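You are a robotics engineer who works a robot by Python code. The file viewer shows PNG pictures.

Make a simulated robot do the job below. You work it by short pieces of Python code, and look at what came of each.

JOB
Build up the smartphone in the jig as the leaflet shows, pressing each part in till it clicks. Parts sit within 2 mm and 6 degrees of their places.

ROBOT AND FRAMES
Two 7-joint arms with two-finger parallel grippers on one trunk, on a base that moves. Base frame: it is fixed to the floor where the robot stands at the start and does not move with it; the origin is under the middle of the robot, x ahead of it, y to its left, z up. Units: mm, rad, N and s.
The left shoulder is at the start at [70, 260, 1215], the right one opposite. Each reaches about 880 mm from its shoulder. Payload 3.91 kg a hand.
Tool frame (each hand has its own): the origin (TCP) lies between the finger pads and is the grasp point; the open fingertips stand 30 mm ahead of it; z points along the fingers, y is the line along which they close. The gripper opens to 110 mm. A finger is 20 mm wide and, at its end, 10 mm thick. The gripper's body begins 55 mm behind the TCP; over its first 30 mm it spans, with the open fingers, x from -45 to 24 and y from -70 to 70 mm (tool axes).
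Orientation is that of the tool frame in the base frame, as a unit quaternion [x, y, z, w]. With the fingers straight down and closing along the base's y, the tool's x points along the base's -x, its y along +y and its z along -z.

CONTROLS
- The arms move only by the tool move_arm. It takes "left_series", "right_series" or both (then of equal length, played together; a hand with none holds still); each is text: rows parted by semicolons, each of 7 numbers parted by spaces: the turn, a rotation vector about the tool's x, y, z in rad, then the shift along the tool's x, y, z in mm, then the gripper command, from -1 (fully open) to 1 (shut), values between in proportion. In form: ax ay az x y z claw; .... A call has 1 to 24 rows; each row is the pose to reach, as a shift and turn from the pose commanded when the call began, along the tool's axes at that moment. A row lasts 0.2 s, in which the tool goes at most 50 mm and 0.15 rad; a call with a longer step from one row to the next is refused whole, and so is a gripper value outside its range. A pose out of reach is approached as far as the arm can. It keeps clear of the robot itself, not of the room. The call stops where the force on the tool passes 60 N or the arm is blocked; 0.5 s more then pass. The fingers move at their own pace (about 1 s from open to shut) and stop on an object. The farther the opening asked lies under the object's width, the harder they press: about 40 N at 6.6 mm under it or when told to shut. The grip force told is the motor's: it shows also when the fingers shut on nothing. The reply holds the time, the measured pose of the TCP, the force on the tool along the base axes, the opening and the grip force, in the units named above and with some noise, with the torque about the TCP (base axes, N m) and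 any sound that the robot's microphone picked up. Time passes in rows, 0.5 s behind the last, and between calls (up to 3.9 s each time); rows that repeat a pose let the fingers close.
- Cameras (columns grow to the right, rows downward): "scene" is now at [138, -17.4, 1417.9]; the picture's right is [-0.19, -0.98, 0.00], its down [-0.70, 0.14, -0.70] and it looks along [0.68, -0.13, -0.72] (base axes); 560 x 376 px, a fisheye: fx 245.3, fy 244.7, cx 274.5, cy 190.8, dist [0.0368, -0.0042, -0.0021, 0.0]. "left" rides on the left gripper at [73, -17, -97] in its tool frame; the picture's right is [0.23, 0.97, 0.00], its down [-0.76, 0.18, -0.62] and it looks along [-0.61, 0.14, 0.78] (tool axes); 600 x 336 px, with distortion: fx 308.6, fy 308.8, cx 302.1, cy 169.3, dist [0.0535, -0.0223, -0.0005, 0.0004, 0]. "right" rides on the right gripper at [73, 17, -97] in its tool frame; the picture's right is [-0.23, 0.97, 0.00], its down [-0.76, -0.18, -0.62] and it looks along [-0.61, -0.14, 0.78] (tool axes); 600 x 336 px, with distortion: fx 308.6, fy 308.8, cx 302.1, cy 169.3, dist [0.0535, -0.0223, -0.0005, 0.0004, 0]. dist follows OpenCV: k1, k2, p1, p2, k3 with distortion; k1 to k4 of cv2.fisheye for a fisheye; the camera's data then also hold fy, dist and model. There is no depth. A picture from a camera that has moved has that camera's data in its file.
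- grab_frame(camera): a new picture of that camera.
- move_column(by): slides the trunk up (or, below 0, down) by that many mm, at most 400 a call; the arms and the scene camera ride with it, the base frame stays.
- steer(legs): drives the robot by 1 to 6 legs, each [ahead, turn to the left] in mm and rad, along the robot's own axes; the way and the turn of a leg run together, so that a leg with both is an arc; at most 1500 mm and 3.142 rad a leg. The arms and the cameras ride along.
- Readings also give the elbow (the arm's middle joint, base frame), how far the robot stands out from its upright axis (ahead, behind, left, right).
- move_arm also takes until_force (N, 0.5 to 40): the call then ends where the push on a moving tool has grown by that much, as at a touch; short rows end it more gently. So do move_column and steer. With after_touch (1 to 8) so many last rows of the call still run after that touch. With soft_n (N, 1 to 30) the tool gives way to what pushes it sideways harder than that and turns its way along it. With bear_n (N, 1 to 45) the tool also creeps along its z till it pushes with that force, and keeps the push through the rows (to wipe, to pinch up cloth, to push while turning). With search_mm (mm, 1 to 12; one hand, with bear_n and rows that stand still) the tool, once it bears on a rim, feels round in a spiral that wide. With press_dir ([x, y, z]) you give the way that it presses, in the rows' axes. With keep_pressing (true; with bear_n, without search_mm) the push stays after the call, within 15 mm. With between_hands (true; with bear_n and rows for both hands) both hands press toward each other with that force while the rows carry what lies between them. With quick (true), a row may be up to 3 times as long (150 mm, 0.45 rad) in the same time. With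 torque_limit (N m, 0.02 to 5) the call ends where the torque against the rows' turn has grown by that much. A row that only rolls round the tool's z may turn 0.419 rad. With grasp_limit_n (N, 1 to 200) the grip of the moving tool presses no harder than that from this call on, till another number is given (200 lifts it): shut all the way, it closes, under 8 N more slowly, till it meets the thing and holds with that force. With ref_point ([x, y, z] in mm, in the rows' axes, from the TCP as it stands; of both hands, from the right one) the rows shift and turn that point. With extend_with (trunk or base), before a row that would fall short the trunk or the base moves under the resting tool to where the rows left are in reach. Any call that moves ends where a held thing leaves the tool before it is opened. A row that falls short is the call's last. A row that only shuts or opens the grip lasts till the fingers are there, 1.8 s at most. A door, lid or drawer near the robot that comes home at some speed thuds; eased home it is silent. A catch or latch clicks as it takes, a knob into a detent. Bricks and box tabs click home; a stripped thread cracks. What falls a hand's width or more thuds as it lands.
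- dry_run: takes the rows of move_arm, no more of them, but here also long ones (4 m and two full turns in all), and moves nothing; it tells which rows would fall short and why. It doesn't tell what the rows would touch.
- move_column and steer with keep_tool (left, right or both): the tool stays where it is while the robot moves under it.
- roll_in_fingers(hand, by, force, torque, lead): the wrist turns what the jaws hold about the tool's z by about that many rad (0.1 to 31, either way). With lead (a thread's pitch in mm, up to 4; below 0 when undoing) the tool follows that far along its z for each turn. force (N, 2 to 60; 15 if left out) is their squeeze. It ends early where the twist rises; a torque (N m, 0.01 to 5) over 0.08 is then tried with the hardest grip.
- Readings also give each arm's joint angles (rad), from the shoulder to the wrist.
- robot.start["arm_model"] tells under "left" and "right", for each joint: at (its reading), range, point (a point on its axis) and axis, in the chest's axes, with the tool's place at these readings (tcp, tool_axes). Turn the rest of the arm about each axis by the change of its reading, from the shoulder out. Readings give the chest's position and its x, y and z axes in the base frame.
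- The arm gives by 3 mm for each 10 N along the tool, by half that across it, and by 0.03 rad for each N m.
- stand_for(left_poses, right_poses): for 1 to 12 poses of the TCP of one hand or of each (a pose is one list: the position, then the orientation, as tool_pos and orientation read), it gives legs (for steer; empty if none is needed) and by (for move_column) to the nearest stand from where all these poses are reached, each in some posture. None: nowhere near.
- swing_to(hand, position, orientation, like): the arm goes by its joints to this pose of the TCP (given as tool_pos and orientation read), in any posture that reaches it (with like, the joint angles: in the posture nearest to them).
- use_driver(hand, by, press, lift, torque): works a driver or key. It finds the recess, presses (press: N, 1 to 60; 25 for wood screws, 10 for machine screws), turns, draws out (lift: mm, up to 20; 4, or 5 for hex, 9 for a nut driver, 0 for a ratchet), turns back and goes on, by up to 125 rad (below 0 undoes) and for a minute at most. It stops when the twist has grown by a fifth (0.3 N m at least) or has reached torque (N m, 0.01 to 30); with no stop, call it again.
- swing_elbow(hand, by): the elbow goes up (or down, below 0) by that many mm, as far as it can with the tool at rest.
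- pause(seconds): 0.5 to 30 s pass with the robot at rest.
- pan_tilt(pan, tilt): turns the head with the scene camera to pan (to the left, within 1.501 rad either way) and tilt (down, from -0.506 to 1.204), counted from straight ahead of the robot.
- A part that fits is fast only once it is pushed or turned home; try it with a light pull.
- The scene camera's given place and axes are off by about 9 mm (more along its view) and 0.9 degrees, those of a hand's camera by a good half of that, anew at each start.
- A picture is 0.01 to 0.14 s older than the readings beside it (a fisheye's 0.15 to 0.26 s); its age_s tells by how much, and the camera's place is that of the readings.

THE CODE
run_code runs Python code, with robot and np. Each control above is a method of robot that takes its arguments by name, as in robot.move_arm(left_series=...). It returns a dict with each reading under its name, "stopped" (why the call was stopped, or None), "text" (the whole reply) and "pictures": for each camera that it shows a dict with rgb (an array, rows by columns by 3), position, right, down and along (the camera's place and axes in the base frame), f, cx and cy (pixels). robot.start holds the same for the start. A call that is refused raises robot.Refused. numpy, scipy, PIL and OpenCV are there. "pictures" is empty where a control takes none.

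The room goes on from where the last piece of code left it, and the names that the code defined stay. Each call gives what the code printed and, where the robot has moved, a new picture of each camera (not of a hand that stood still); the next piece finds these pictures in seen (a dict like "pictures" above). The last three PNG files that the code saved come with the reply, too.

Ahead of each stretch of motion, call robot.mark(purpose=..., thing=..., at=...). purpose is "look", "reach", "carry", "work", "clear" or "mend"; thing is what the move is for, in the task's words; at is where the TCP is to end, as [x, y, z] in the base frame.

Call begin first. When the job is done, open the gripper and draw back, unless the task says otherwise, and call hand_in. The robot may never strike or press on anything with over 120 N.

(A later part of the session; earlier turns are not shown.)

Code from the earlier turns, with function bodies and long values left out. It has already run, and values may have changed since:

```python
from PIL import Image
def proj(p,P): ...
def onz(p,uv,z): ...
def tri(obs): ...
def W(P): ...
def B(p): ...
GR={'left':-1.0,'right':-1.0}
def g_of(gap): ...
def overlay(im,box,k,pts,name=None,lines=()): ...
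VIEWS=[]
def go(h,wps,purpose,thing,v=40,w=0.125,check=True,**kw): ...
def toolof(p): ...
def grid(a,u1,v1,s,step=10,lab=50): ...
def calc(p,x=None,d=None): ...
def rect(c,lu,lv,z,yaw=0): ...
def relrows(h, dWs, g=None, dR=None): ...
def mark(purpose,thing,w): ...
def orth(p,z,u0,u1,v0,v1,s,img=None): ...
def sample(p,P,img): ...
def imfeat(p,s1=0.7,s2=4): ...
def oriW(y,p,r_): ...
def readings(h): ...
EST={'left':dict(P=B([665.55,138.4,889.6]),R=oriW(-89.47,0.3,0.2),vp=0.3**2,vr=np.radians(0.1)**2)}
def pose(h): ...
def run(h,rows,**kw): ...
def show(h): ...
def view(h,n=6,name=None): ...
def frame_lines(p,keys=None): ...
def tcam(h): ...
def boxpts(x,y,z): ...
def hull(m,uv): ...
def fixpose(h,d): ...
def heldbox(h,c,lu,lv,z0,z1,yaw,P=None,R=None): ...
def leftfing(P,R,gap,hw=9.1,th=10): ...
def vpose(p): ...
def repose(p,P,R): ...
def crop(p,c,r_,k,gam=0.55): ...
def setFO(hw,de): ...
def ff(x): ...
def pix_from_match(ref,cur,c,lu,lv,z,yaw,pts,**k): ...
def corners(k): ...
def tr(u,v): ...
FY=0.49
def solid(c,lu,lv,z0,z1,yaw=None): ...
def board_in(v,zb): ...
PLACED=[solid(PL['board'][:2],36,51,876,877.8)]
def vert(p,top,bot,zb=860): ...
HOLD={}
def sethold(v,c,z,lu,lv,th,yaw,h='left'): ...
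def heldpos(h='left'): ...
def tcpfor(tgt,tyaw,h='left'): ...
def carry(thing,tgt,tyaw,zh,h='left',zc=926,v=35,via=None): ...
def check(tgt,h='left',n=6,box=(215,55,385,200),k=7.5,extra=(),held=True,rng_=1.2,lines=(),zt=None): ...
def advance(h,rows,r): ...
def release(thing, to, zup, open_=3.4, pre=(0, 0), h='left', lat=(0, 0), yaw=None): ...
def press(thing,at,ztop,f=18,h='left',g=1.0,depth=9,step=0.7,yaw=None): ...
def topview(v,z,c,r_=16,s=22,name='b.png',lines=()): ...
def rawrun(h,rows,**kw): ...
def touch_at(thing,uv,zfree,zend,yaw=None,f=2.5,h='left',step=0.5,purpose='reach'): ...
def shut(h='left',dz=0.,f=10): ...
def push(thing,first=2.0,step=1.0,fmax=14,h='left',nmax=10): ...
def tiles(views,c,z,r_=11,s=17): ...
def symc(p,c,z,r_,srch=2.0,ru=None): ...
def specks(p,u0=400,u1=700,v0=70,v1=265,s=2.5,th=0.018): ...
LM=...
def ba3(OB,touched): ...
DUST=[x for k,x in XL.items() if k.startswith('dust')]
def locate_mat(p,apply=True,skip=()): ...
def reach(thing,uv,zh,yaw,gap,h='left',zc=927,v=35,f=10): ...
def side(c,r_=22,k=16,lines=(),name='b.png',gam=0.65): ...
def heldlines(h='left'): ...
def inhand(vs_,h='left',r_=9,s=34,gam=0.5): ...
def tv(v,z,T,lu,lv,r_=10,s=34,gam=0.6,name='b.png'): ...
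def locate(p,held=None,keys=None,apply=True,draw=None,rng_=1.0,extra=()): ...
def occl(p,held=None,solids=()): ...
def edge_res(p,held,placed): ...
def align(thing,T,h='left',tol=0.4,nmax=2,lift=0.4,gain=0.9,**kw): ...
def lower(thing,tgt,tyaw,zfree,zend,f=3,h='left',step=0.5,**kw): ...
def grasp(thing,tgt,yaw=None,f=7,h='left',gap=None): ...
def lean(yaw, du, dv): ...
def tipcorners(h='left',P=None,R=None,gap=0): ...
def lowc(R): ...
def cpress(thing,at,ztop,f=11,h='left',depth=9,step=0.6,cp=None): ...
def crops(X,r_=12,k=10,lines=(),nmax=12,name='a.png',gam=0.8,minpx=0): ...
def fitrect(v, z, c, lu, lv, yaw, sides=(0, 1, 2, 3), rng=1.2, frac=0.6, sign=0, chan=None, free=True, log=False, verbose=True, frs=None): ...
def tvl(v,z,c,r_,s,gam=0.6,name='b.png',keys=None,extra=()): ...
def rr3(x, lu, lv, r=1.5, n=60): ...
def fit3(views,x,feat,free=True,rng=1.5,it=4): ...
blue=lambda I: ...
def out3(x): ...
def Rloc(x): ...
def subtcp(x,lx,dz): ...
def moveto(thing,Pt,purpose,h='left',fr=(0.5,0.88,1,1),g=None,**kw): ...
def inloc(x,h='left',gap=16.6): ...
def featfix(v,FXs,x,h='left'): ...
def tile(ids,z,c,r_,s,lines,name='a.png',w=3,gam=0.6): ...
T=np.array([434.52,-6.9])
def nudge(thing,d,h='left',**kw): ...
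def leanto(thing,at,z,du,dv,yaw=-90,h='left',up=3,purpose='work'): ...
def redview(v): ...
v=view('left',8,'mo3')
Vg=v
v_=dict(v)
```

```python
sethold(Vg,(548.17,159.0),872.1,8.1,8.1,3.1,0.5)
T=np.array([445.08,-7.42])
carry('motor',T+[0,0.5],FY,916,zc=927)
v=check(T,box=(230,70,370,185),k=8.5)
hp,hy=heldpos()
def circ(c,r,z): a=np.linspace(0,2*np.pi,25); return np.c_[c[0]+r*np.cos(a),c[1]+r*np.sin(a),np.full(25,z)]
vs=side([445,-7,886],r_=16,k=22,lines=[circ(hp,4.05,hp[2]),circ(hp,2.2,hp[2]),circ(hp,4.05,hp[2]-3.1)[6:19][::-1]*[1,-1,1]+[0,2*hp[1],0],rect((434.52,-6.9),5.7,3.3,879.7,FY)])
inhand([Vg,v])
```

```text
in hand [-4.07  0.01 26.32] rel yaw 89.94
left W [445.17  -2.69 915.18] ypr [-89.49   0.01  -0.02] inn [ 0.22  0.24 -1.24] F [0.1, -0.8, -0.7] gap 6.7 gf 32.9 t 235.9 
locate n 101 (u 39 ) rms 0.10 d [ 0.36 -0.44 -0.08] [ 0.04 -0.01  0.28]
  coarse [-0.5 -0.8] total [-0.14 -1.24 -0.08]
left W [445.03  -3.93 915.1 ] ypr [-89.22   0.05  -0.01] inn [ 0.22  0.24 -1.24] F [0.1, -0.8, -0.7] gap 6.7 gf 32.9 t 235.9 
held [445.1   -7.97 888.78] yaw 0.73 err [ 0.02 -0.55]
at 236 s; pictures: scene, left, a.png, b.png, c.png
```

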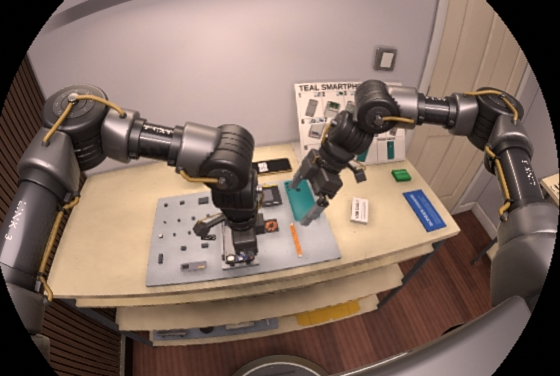

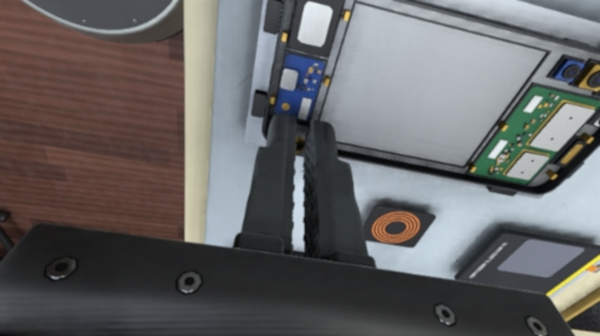

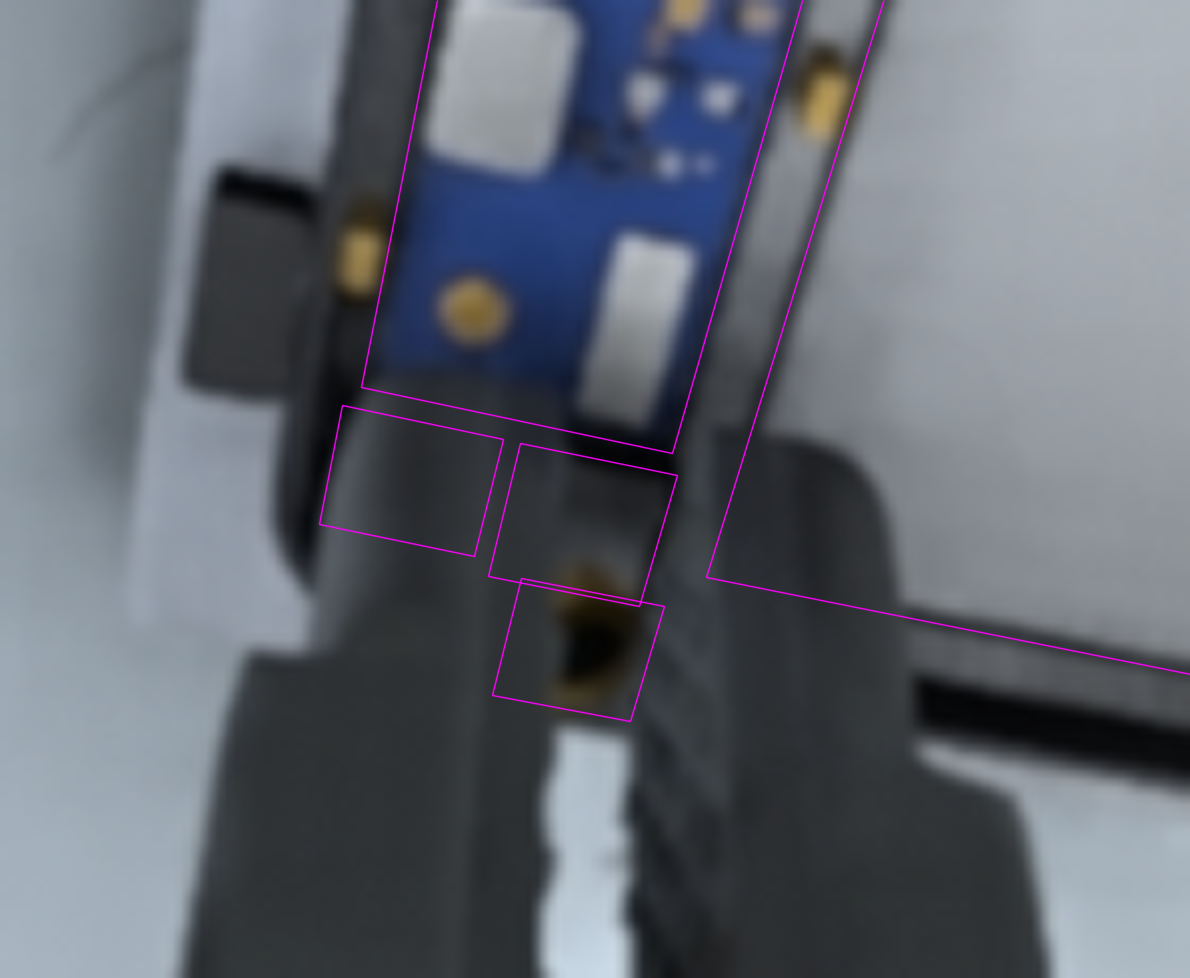

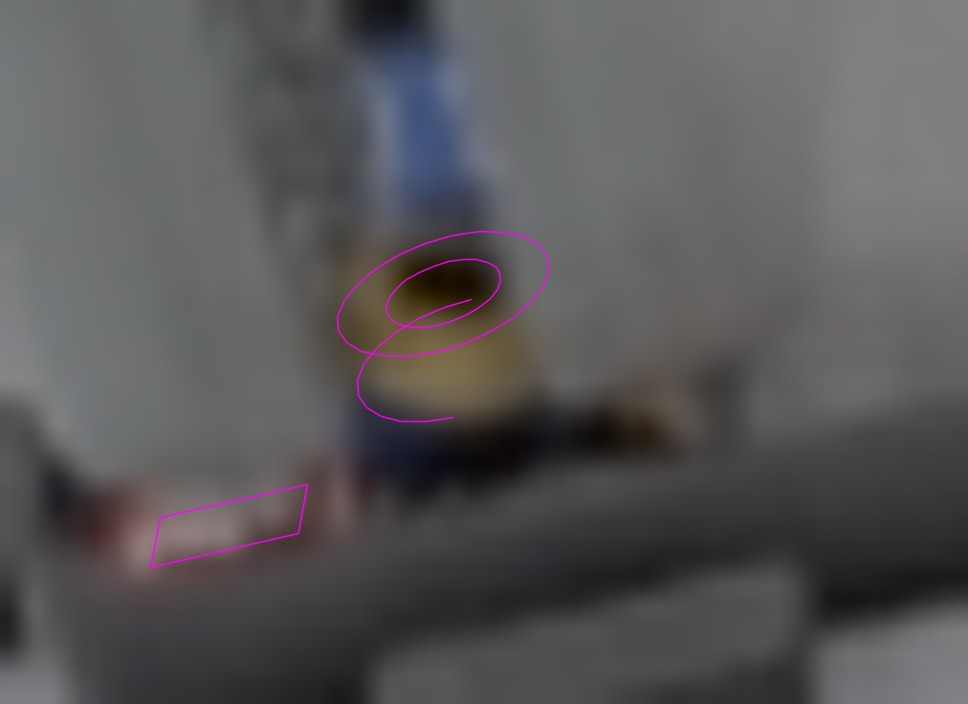

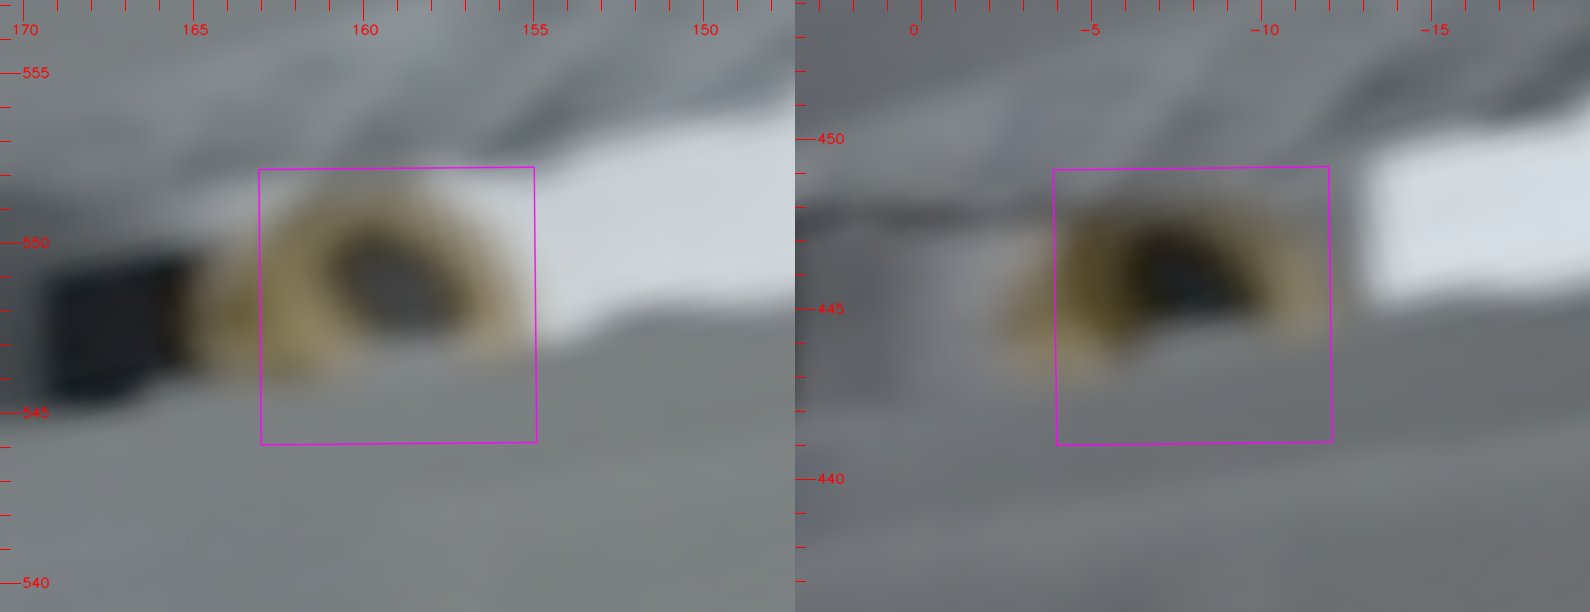

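```python
HOLD['left']['c']=HOLD['left']['c']+[0.18,0,-0.3]
lower('motor',T+[-0.15,-0.05],heldpos()[1],882.8,878.5,f=2.5)
v=check(T,box=(230,70,370,185),k=8.5)
```

```text
left W [444.79  -3.42 910.31] ypr [-89.29   0.03  -0.01] inn [-0.43  0.99 -0.13] F [-0.1, -0.5, 1.1] gap 6.7 gf 32.2 t 238.1 STOP stopped in row 8 (left hand): the force on the tool changed 
locate n 114 (u 47 ) rms 0.11 d [-0.03  0.    0.53] [-0.    0.01  0.06]
  coarse [-0.9 -0.2] total [-0.93 -0.2   0.53]
left W [443.86  -3.62 910.85] ypr [-89.23   0.03  -0.02] inn [-0.43  0.99 -0.13] F [-0.1, -0.5, 1.1] gap 6.7 gf 32.2 t 238.1 STOP stopped in row 8 (left hand): the force on the tool changed 
held [443.91  -7.49 884.83] yaw 0.72 err [-1.17 -0.07]
at 238 s; pictures: scene, left, a.png
```

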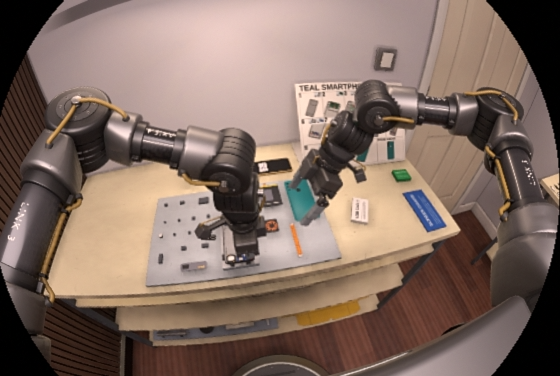

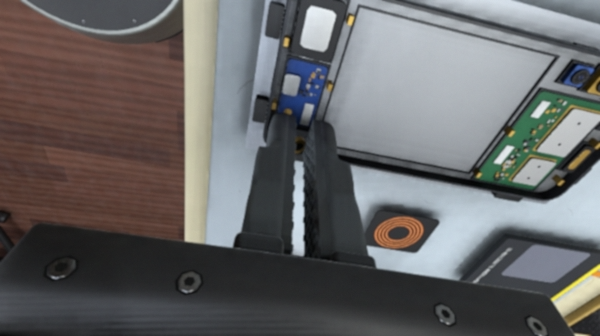

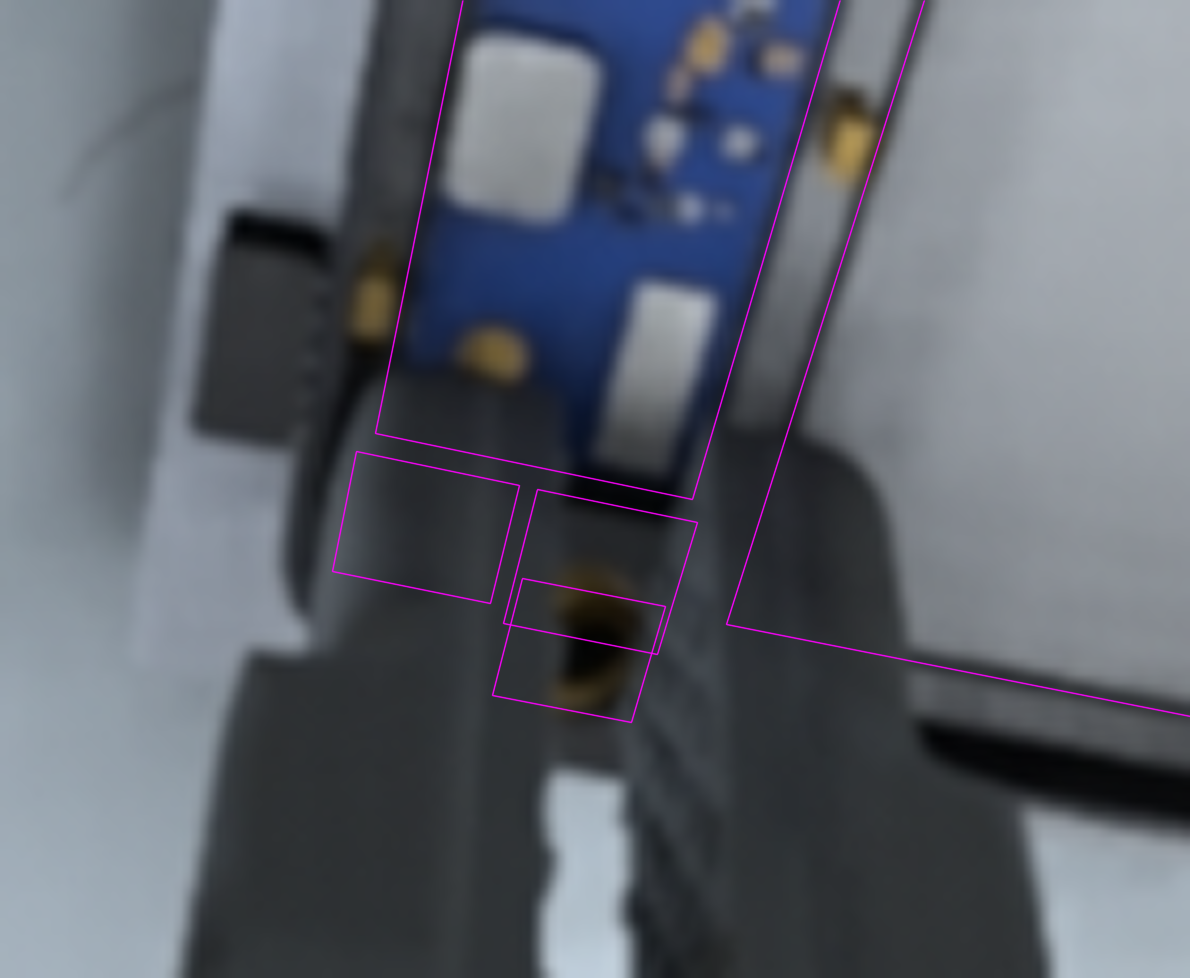

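```python
v=nudge('motor',(0.75,0.0,0.15),box=(230,70,370,185),k=8.5)
```

```text
locate n 105 (u 38 ) rms 0.10 d [0.25 0.06 0.07] [ 0.01 -0.01  0.05]
  coarse [-0.7  0.4] total [-0.45  0.46  0.07]
left W [444.17  -2.88 910.93] ypr [-89.23   0.02  -0.03] inn [ 0.05  1.63 -0.79] F [-0.8, -0.3, 0.0] gap 6.7 gf 32.8 t 238.8 
held [444.22  -6.75 884.91] yaw 0.71 err [-0.86  0.67]
at 239 s; pictures: scene, a.png
```

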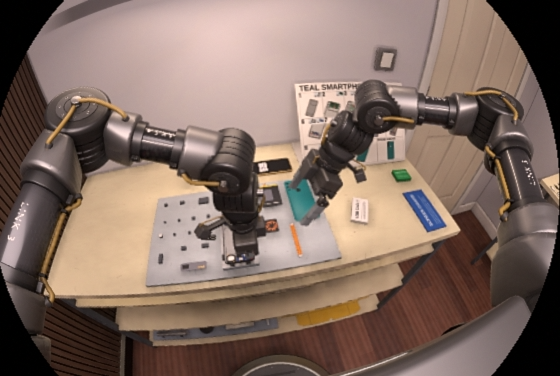

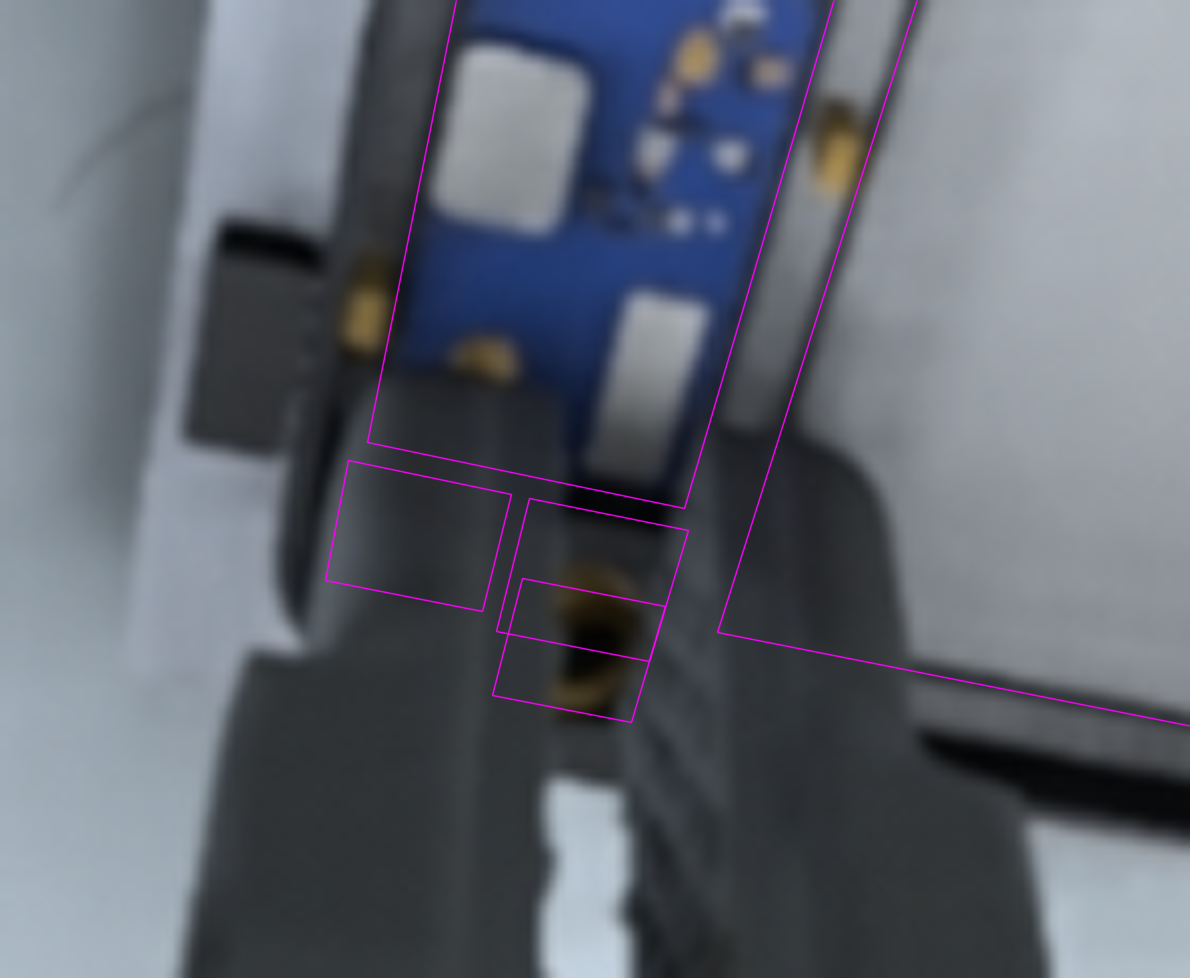

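```python
v=nudge('motor',(0.55,-0.4,0.0),box=(230,70,370,185),k=8.5)
```

```text
locate n 105 (u 38 ) rms 0.10 d [ 0.19 -0.16  0.18] [ 0.02 -0.    0.08]
  coarse [ 0.4 -0. ] total [ 0.59 -0.16  0.18]
left W [445.35  -3.24 910.91] ypr [-89.21   0.03  -0.03] inn [ 0.24  1.16 -1.19] F [-1.3, 0.5, 0.5] gap 6.7 gf 32.3 t 239.4 
held [445.4   -7.11 884.89] yaw 0.73 err [0.32 0.31]
at 239 s; pictures: scene, a.png
```

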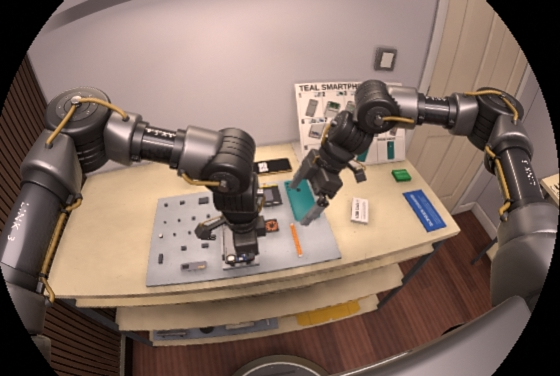

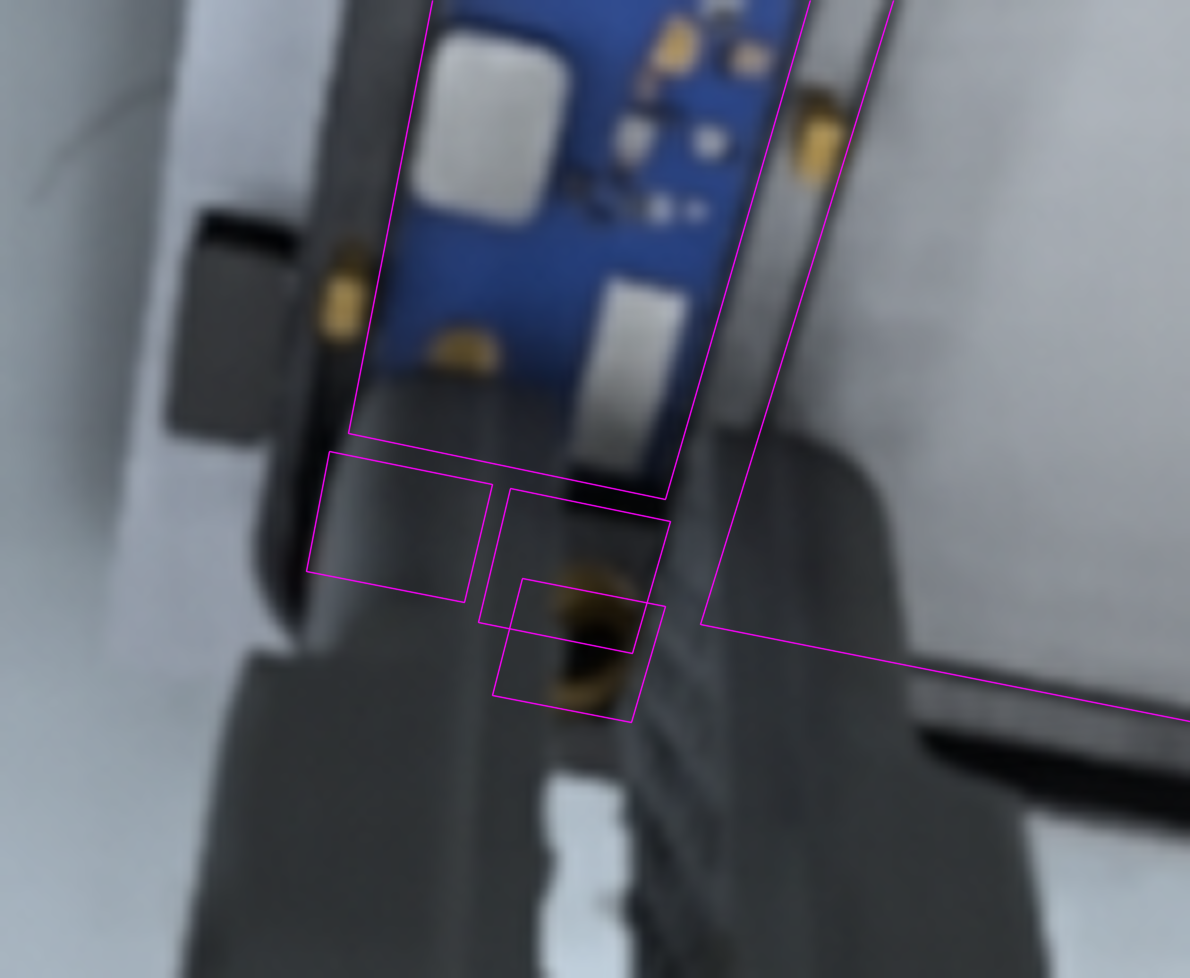

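```python
release('motor',(445.0,-1.5),890,open_=5.5)
v=check(T,held=False,box=(230,70,370,185),k=8.5,extra=[solid(T,8,8,876,879.6)])
v_=dict(v); v_.pop('gap'); print(symc(v_,T,879.3,2.6))
_=tv(v,879.3,T,8.1,8.1,gam=0.5)
vs=side([445,-7,880],r_=14,k=26,lines=[circ(T,4.05,879.3),circ(T,2.2,879.3),rect((434.52,-6.9),5.7,3.3,879.7,FY)],name='c.png')
```

```text
left W [445.18  -1.44 919.87] ypr [-89.28   0.02  -0.03] inn [ 0.9   0.32 -0.64] F [-0.3, -0.5, 0.4] gap 12.5 gf 0.1 t 241.0 
locate n 99 (u 36 ) rms 0.11 d [ 0.24 -0.15  0.06] [ 0.01 -0.01  0.08]
  coarse [-0.4 -0.6] total [-0.16 -0.75  0.06]
left W [445.02  -2.19 919.93] ypr [-89.21   0.03  -0.02] inn [ 0.9   0.32 -0.64] F [-0.3, -0.5, 0.4] gap 12.5 gf 0.1 t 241.0 
(array([445.25,  -7.47]), np.float64(0.03288450464606285), array([297.51, 132.45]))
at 241 s; pictures: scene, left, a.png, b.png, c.png
```

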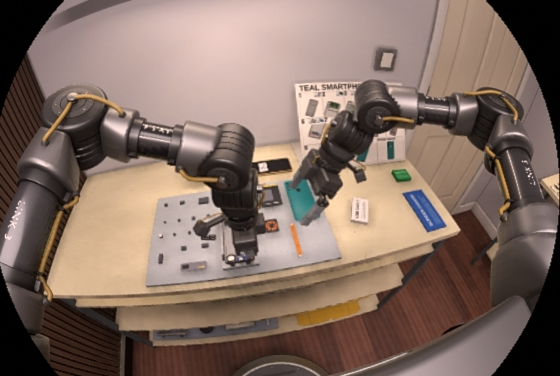

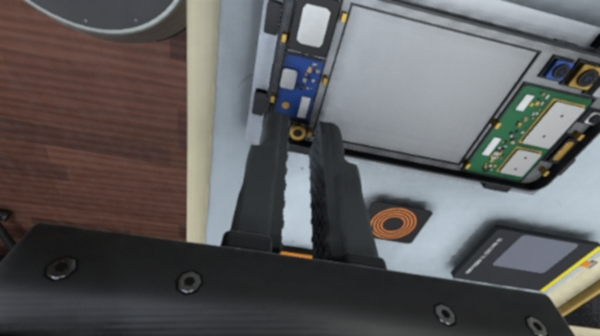

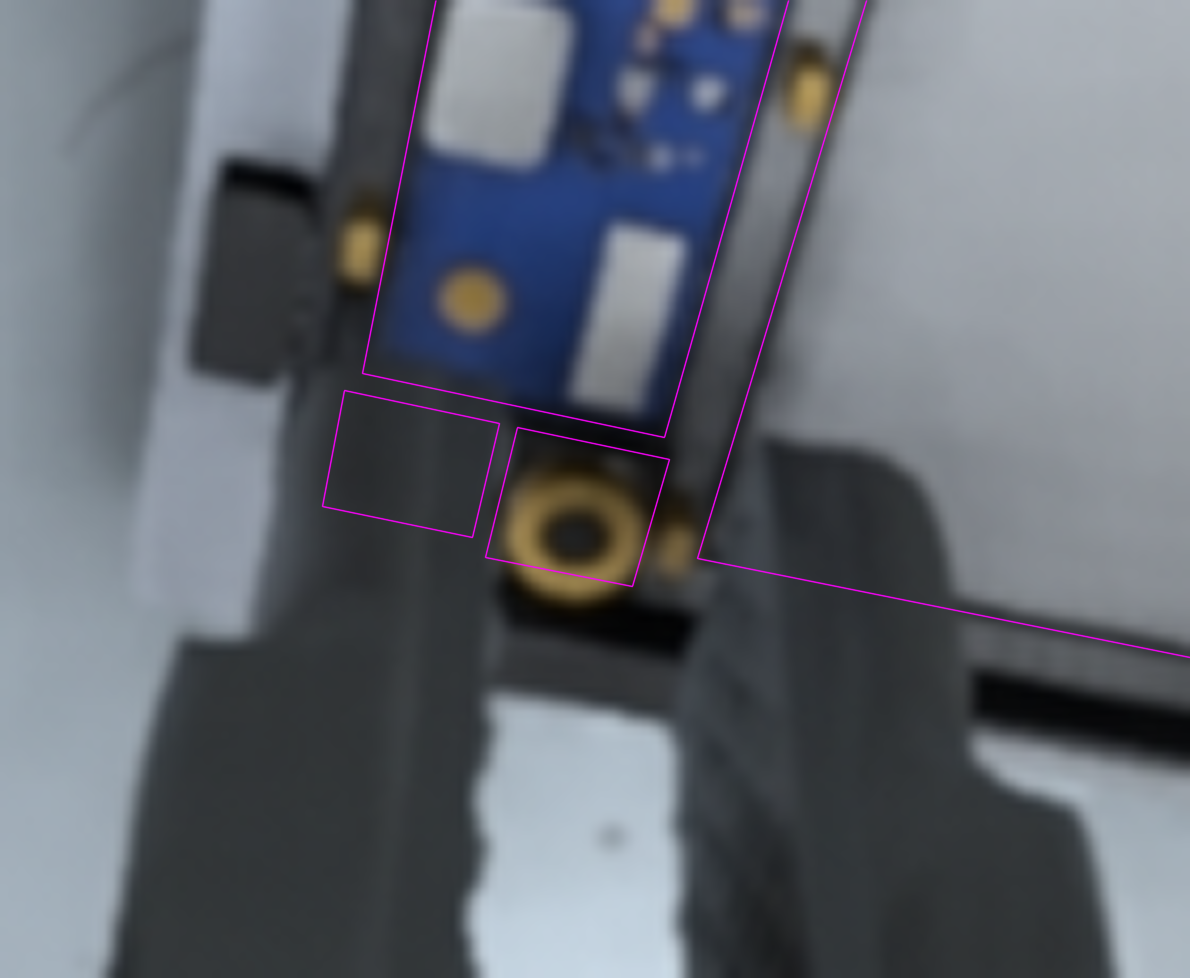

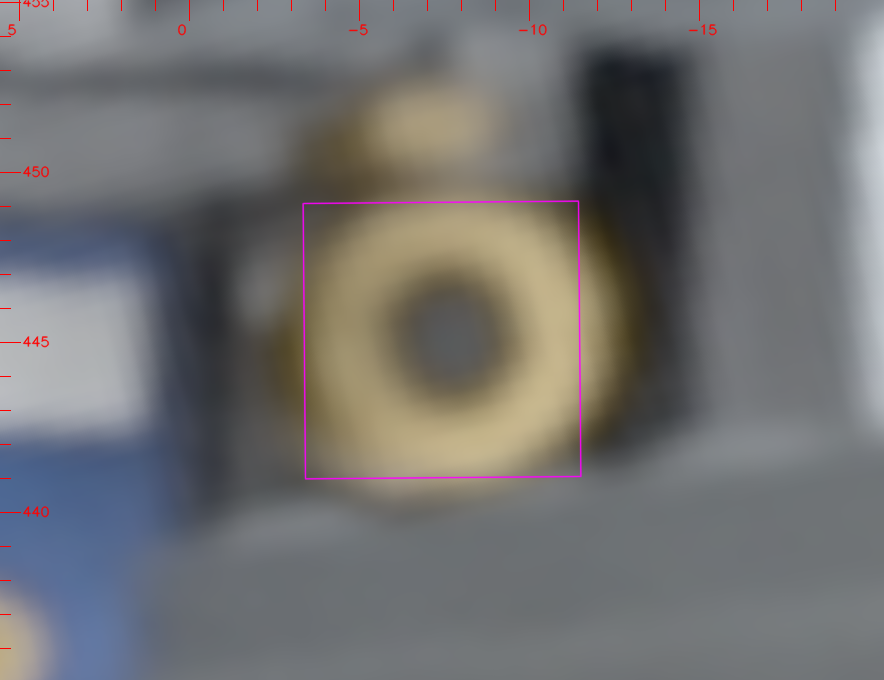

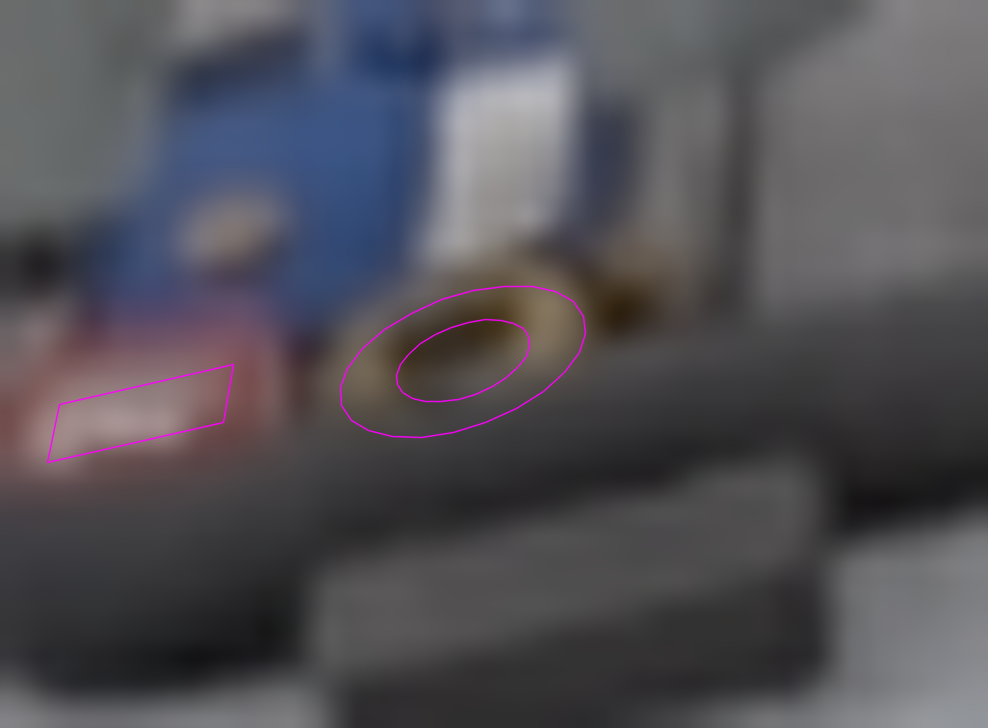

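```python
PLACED.append(solid(T,8,8,876,879.6))
RR=4.0
def sphc(R): c=lowc(R); return c-RR*np.sign(c)
def lowpt(h='left'):
    P,R=pose(h); return W(P+R@sphc(R))-[0,0,RR]
def leanpt(thing,at,z,du,dv,yaw=-90,h='left',up=3,purpose='work'):
    Rl=lean(yaw,du,dv); Pt=B([at[0],at[1],z+RR])-Rl@sphc(Rl)
    return go(h,[(Pt+[0,0,up],Rl,1.0),(Pt,None,None)],purpose,thing,v=12,w=0.09)
def ppress(thing,at,ztop,f=11,h='left',depth=9,step=0.6):
    P,R=pose(h); q=lowpt(h); d=np.array(at[:2])-q[:2]; z0=q[2]
    n=max(1,int(np.ceil((z0-ztop-1.5)/4.5))); zs=list(np.linspace(z0,ztop+1.5,n+1)[1:])+list(np.arange(ztop+1.5-step,ztop-depth,-step))
    k=[[*d,z-z0] for z in zs][:24]
    mark('work',thing,W(P)+[*d,ztop-z0]); r=run(h,relrows(h,k,g=[1.0]*len(k)),until_force=f)
    EST[h]['R']=R; EST[h]['vp']=max(EST[h]['vp'],.5**2); show(h); print('heard',r.get('heard')); return r
leanpt('motor',(444.7,-6.8),884,19,-9,up=4)
v=view('left',8); locate(v); print(lowpt()); print(tipcorners())
c=calc(v); overlay(np.clip((v['f32']/255)**0.6*255,0,255).astype(np.uint8),(215,55,385,200),7,[],'a.png',lines=frame_lines(v)+[proj(c,tipcorners())])
vs=side([445,-7,882],r_=16,k=22,lines=[circ(T,4.05,879.8),circ(lowpt(),0.3,lowpt()[2])])
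```

```text
left W [446.67  -5.04 915.28] ypr [-91.52   8.56 -19.06] inn [-0.39  0.54 -0.26] F [0.4, 0.0, -0.5] gap 0.0 gf 18.7 t 242.6 
locate n 114 (u 52 ) rms 0.08 d [-0.01  0.06  0.24] [ 0.03 -0.05 -0.03]
  coarse [-0.9 -0.2] total [-0.91 -0.14  0.24]
[443.68  -6.76 884.17]
[[446.59   9.15 885.44]
 [426.14   8.65 892.4 ]
 [425.63 -10.53 889.5 ]
 [446.07 -10.02 882.54]
 [446.59   9.15 885.44]]
at 243 s; pictures: scene, left, a.png, b.png
```

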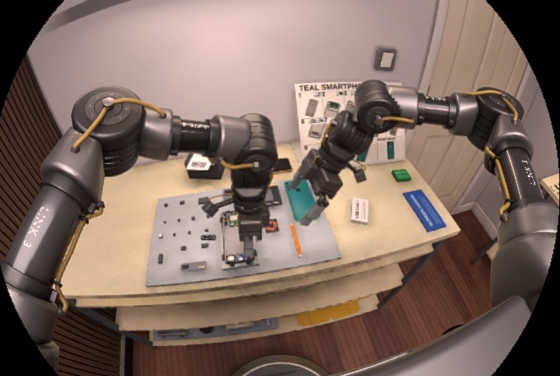

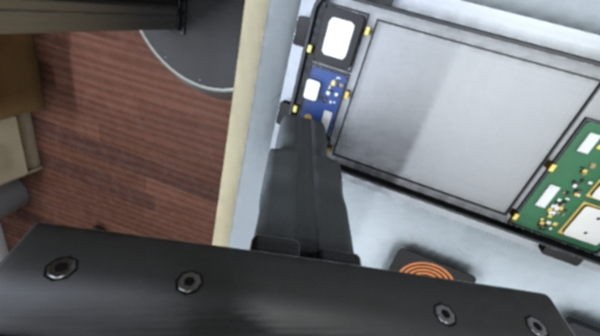

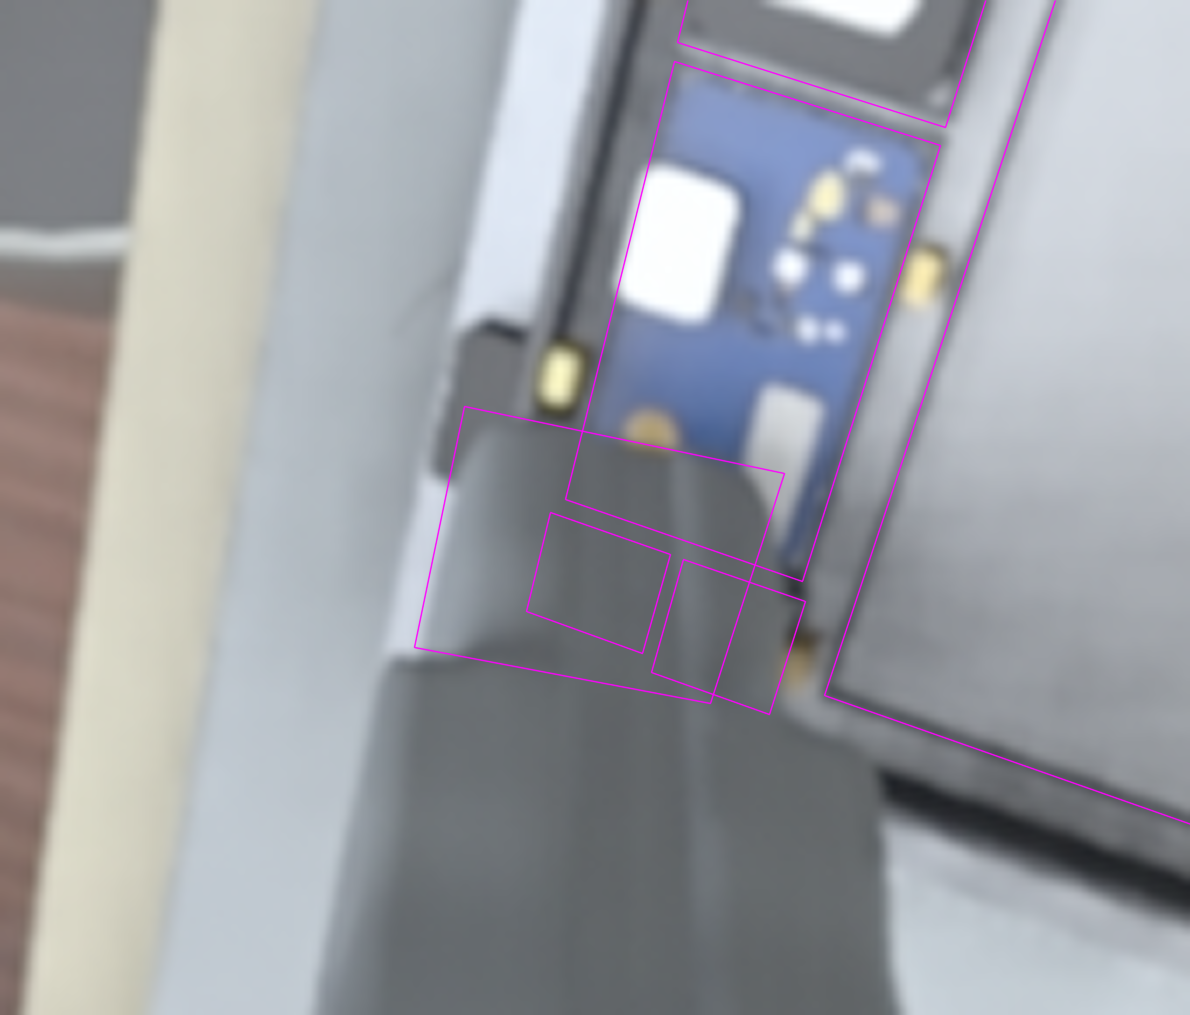

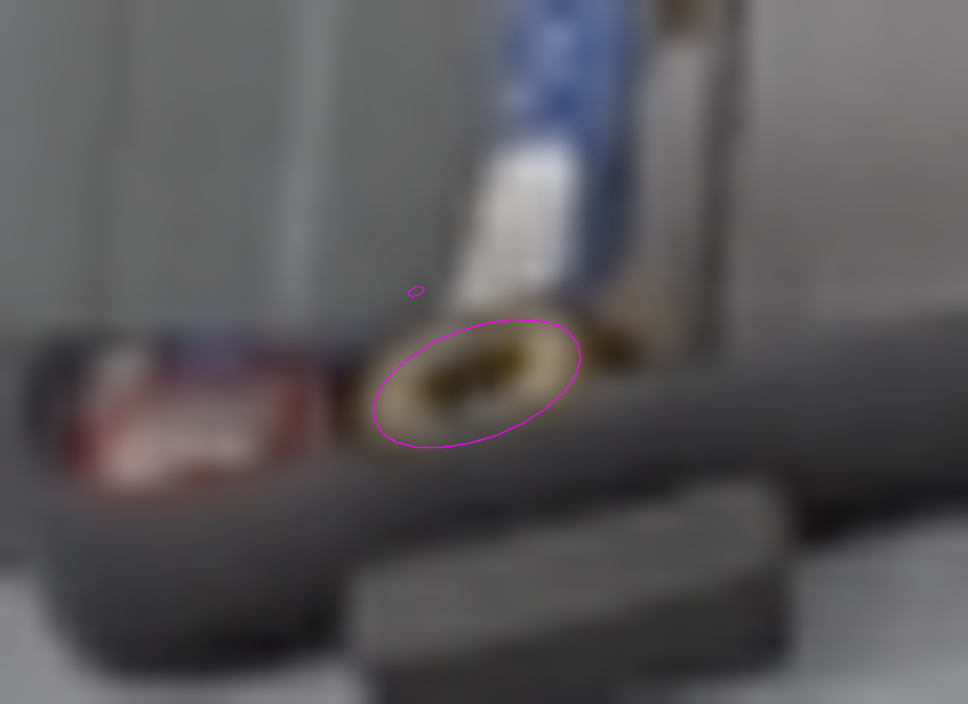

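```python
r=ppress('motor',(444.7,-6.8),879.8,f=12,depth=10)
v=view('left',8); locate(v); print(lowpt())
vs=side([445,-7,882],r_=16,k=22,lines=[circ(T,4.05,879.0),circ(lowpt(),0.3,lowpt()[2])])
```

```text
>> heard: snap
left W [446.8   -4.92 909.18] ypr [-91.54   8.6  -19.01] inn [0.1  1.46 1.54] F [1.1, 1.2, 2.1] gap 0.0 gf 19.1 t 246.2 STOP stopped in row 16 (left hand): the force on the tool changed
heard snap
locate n 118 (u 58 ) rms 0.13 d [-0.33  0.3   1.23] [ 0.01 -0.04 -0.07]
  coarse [0.8 0.1] total [0.47 0.4  1.23]
[445.21  -6.09 879.06]
at 246 s; pictures: scene, left, b.png
```

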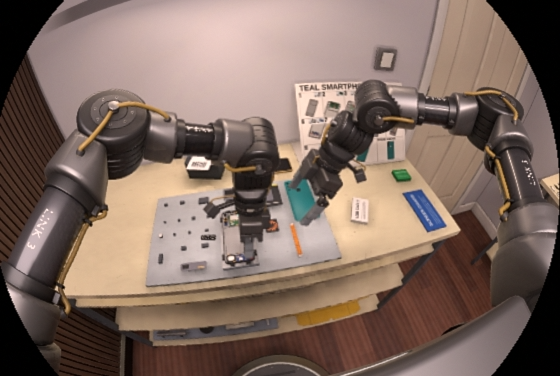

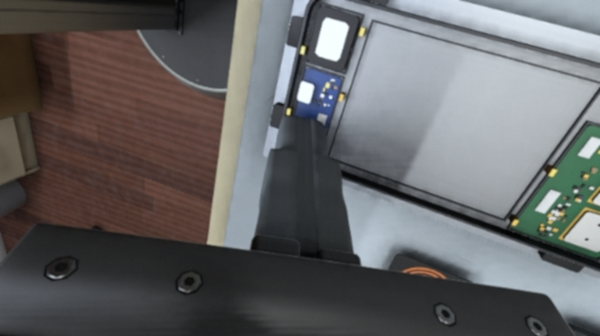

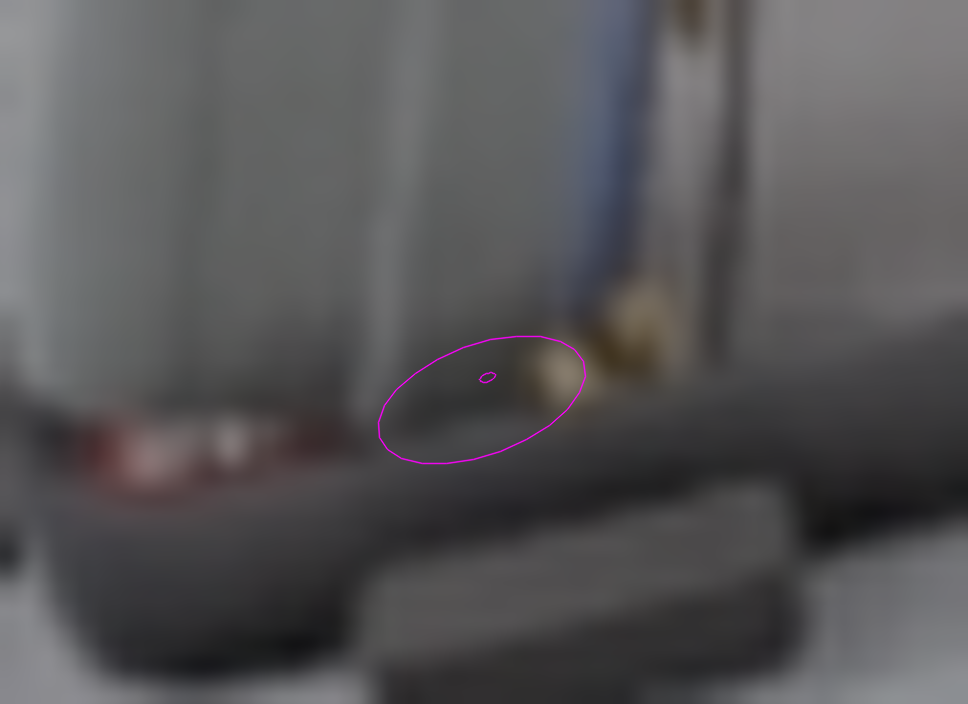

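```python
EST['left']['vp']=.3**2
print(len(DUST)); print(np.array(DUST)[:,:2].round(1).tolist())
FV=[i for i,p in enumerate(VIEWS) if 'd' in p and p['hand']=='left' and abs(W(toolof(p)[0])[1]-25)<45]
print(FV)
ob=[]
for i in FV:
    p=VIEWS[i]
    for P,uv,dd in specks(p,400,720,-200,170): ob.append((i,P,uv,dd))
print(len(ob))
from scipy.cluster.hierarchy import fcluster,linkage
Pz=np.array([onz(calc(VIEWS[o[0]]),[o[2]],861.0)[0][:2] for o in ob]); cl=fcluster(linkage(Pz,'average'),2.0,'distance')
SP=[]
for k in set(cl):
    ii=np.where(cl==k)[0]; vs_={ob[j][0] for j in ii}
    if len(vs_)<5: continue
    cams=np.array([calc(VIEWS[ob[j][0]])['position'] for j in ii]); base=np.linalg.norm(cams.std(0))
    X,res=tri([(calc(VIEWS[ob[j][0]]),np.array(ob[j][2])) for j in ii])
    print(len(vs_),'base %.0f'%base,X,'flat',Pz[ii].mean(0),Pz[ii].std(0),'dd %.3f'%np.mean([ob[j][3] for j in ii])); SP.append((Pz[ii].mean(0),X,base,len(vs_),Pz[ii].std(0)))
```

```text
22
[[640.2, 150.7], [599.5, 121.9], [407.1, 196.8], [413.3, 131.2], [668.4, 164.3], [568.7, 221.2], [591.5, 210.7], [544.9, 179.0], [559.2, 171.8], [453.2, 253.8], [469.4, 256.9], [406.1, 211.9], [671.9, 256.9], [499.1, 210.7], [469.1, 160.9], [591.2, 245.8], [513.4, 122.4], [625.1, 43.9], [691.8, 259.8], [393.8, 194.9], [404.1, 115.3], [639.8, 216.9]]
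[8, 9, 11, 12, 13, 14, 15, 18, 19, 20, 21, 22, 24, 25, 26, 27, 30, 31, 32, 33, 34, 37, 39, 41, 42, 45, 47, 48, 49, 50, 51, 52, 55, 56, 57, 58, 59, 60, 63, 65, 66, 67, 68, 69, 72, 74, 78, 80, 81, 82, 83, 86, 87, 88, 89, 90, 94, 95, 96, 97, 98, 99, 103, 105, 106, 107, 108, 109, 111, 112, 114, 116, 118, 120, 122, 124, 126, 128, 133, 135, 136, 137, 138, 140, 142]
297
19 base 37 [475.33 -91.43 860.72] flat [475.49 -91.05] [0.12 0.47] dd -0.050
16 base 23 [ 445.1  -100.5   860.01] flat [445.88 -99.15] [0.17 0.53] dd -0.047
19 base 18 [439.99 -85.03 860.09] flat [440.68 -83.93] [0.14 0.31] dd -0.023
34 base 52 [456.18 -43.8  860.73] flat [456.3  -43.54] [0.14 0.18] dd -0.078
5 base 20 [423.78 -51.94 859.04] flat [425.51 -49.86] [0.1  0.29] dd -0.019
5 base 5 [566.77  32.67 880.2 ] flat [587.92  20.06] [0.47 0.51] dd -0.117
6 base 4 [569.28  19.36 877.89] flat [588.25  15.58] [0.56 0.15] dd -0.133
50 base 29 [625.46  43.5  860.89] flat [625.4   43.55] [0.24 0.28] dd -0.044
5 base 16 [706.83  65.45 860.35] flat [706.17  65.64] [0.27 0.65] dd -0.022
51 base 29 [684.53 -16.25 861.  ] flat [684.53 -16.23] [0.51 0.3 ] dd -0.026
8 base 20 [708.07 -50.88 860.78] flat [707.84 -50.63] [0.22 0.72] dd -0.024
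at 246 s; pictures: none, as the robot has not moved
```

```python
G={'cA':((547.3,6.8,878.2),5.5,2.9,34),'cB':((547.0,33.0,878.2),4.8,2.9,34),'lA':((578.47,51.01,881.5),5.0,5.0,68),'lB':((563.37,50.97,881),4.2,4.2,60),'lC':((550.39,50.81,880.2),3.3,3.3,52),
'ear':((584.7,13.9,878.8),5.5,2.2,75),'spk':((439.4,43.3,879.5),9.0,7.0,91),'disc':((435.7,5.3,877.8),3.0,3.0,100),'cS':((444.8,6.1,877.6),6.3,3.0,100),'red':((434.5,-6.9,879.6),2.4,3.5,130),'mot':((445.1,-7.4,878.8),3.0,3.0,143)}
FL={}
for k,(c,rv,ru,i0) in G.items():
    c=np.array(c,float)
    for it in range(2):
        ob=[]
        for i in FV:
            if i<i0: continue
            p=VIEWS[i]; cam=calc(p); m=occl(p); uv=proj(cam,rect(c,2*ru,2*rv,c[2])); 
            if uv.min()<3 or uv[:,0].max()>596 or uv[:,1].max()>332 or m[uv[:,1].astype(int),uv[:,0].astype(int)].any(): continue
            o=symc(p,c[:2],c[2],rv,srch=1.6 if it==0 else 0.4,ru=ru)
            if o is not None and o[1]<0.1: ob.append((cam,o[2],o[0]))
        if len(ob)<3: break
        X,res=tri([(o[0],o[1]) for o in ob]); base=np.linalg.norm(np.array([o[0]['position'] for o in ob]).std(0))
        if base>12: c=X
        else: c[:2]=np.median([o[2] for o in ob],0)
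    if len(ob)>=3: print(k,len(ob),'base %.0f'%base,c,'res %.2f'%np.std(res)); FL[k]=(c,rv,ru)
    else: print(k,'few',len(ob))
q=dict(VIEWS[2]); a=grid(orth(q,872,400,620,-40,90,6),620,90,6,step=5,lab=10)
q=dict(VIEWS[34]); b=grid(orth(q,872,400,620,-40,90,6),620,90,6,step=5,lab=10)
Image.fromarray(np.hstack([a,b])).save('a.png')
```

```text
cA 48 base 72 [547.6    7.44 877.65] res 0.16
cB 48 base 74 [547.37  33.46 877.7 ] res 0.16
lA 9 base 17 [578.34  51.51 882.63] res 0.23
lB 9 base 9 [563.36  51.12 881.  ] res 0.10
lC 9 base 9 [550.34  50.9  880.2 ] res 0.08
ear 10 base 26 [584.8   13.96 878.28] res 0.32
spk 13 base 26 [439.57  43.79 879.93] res 0.11
disc few 0
cS few 0
red few 0
mot few 0
at 246 s; pictures: a.png
```

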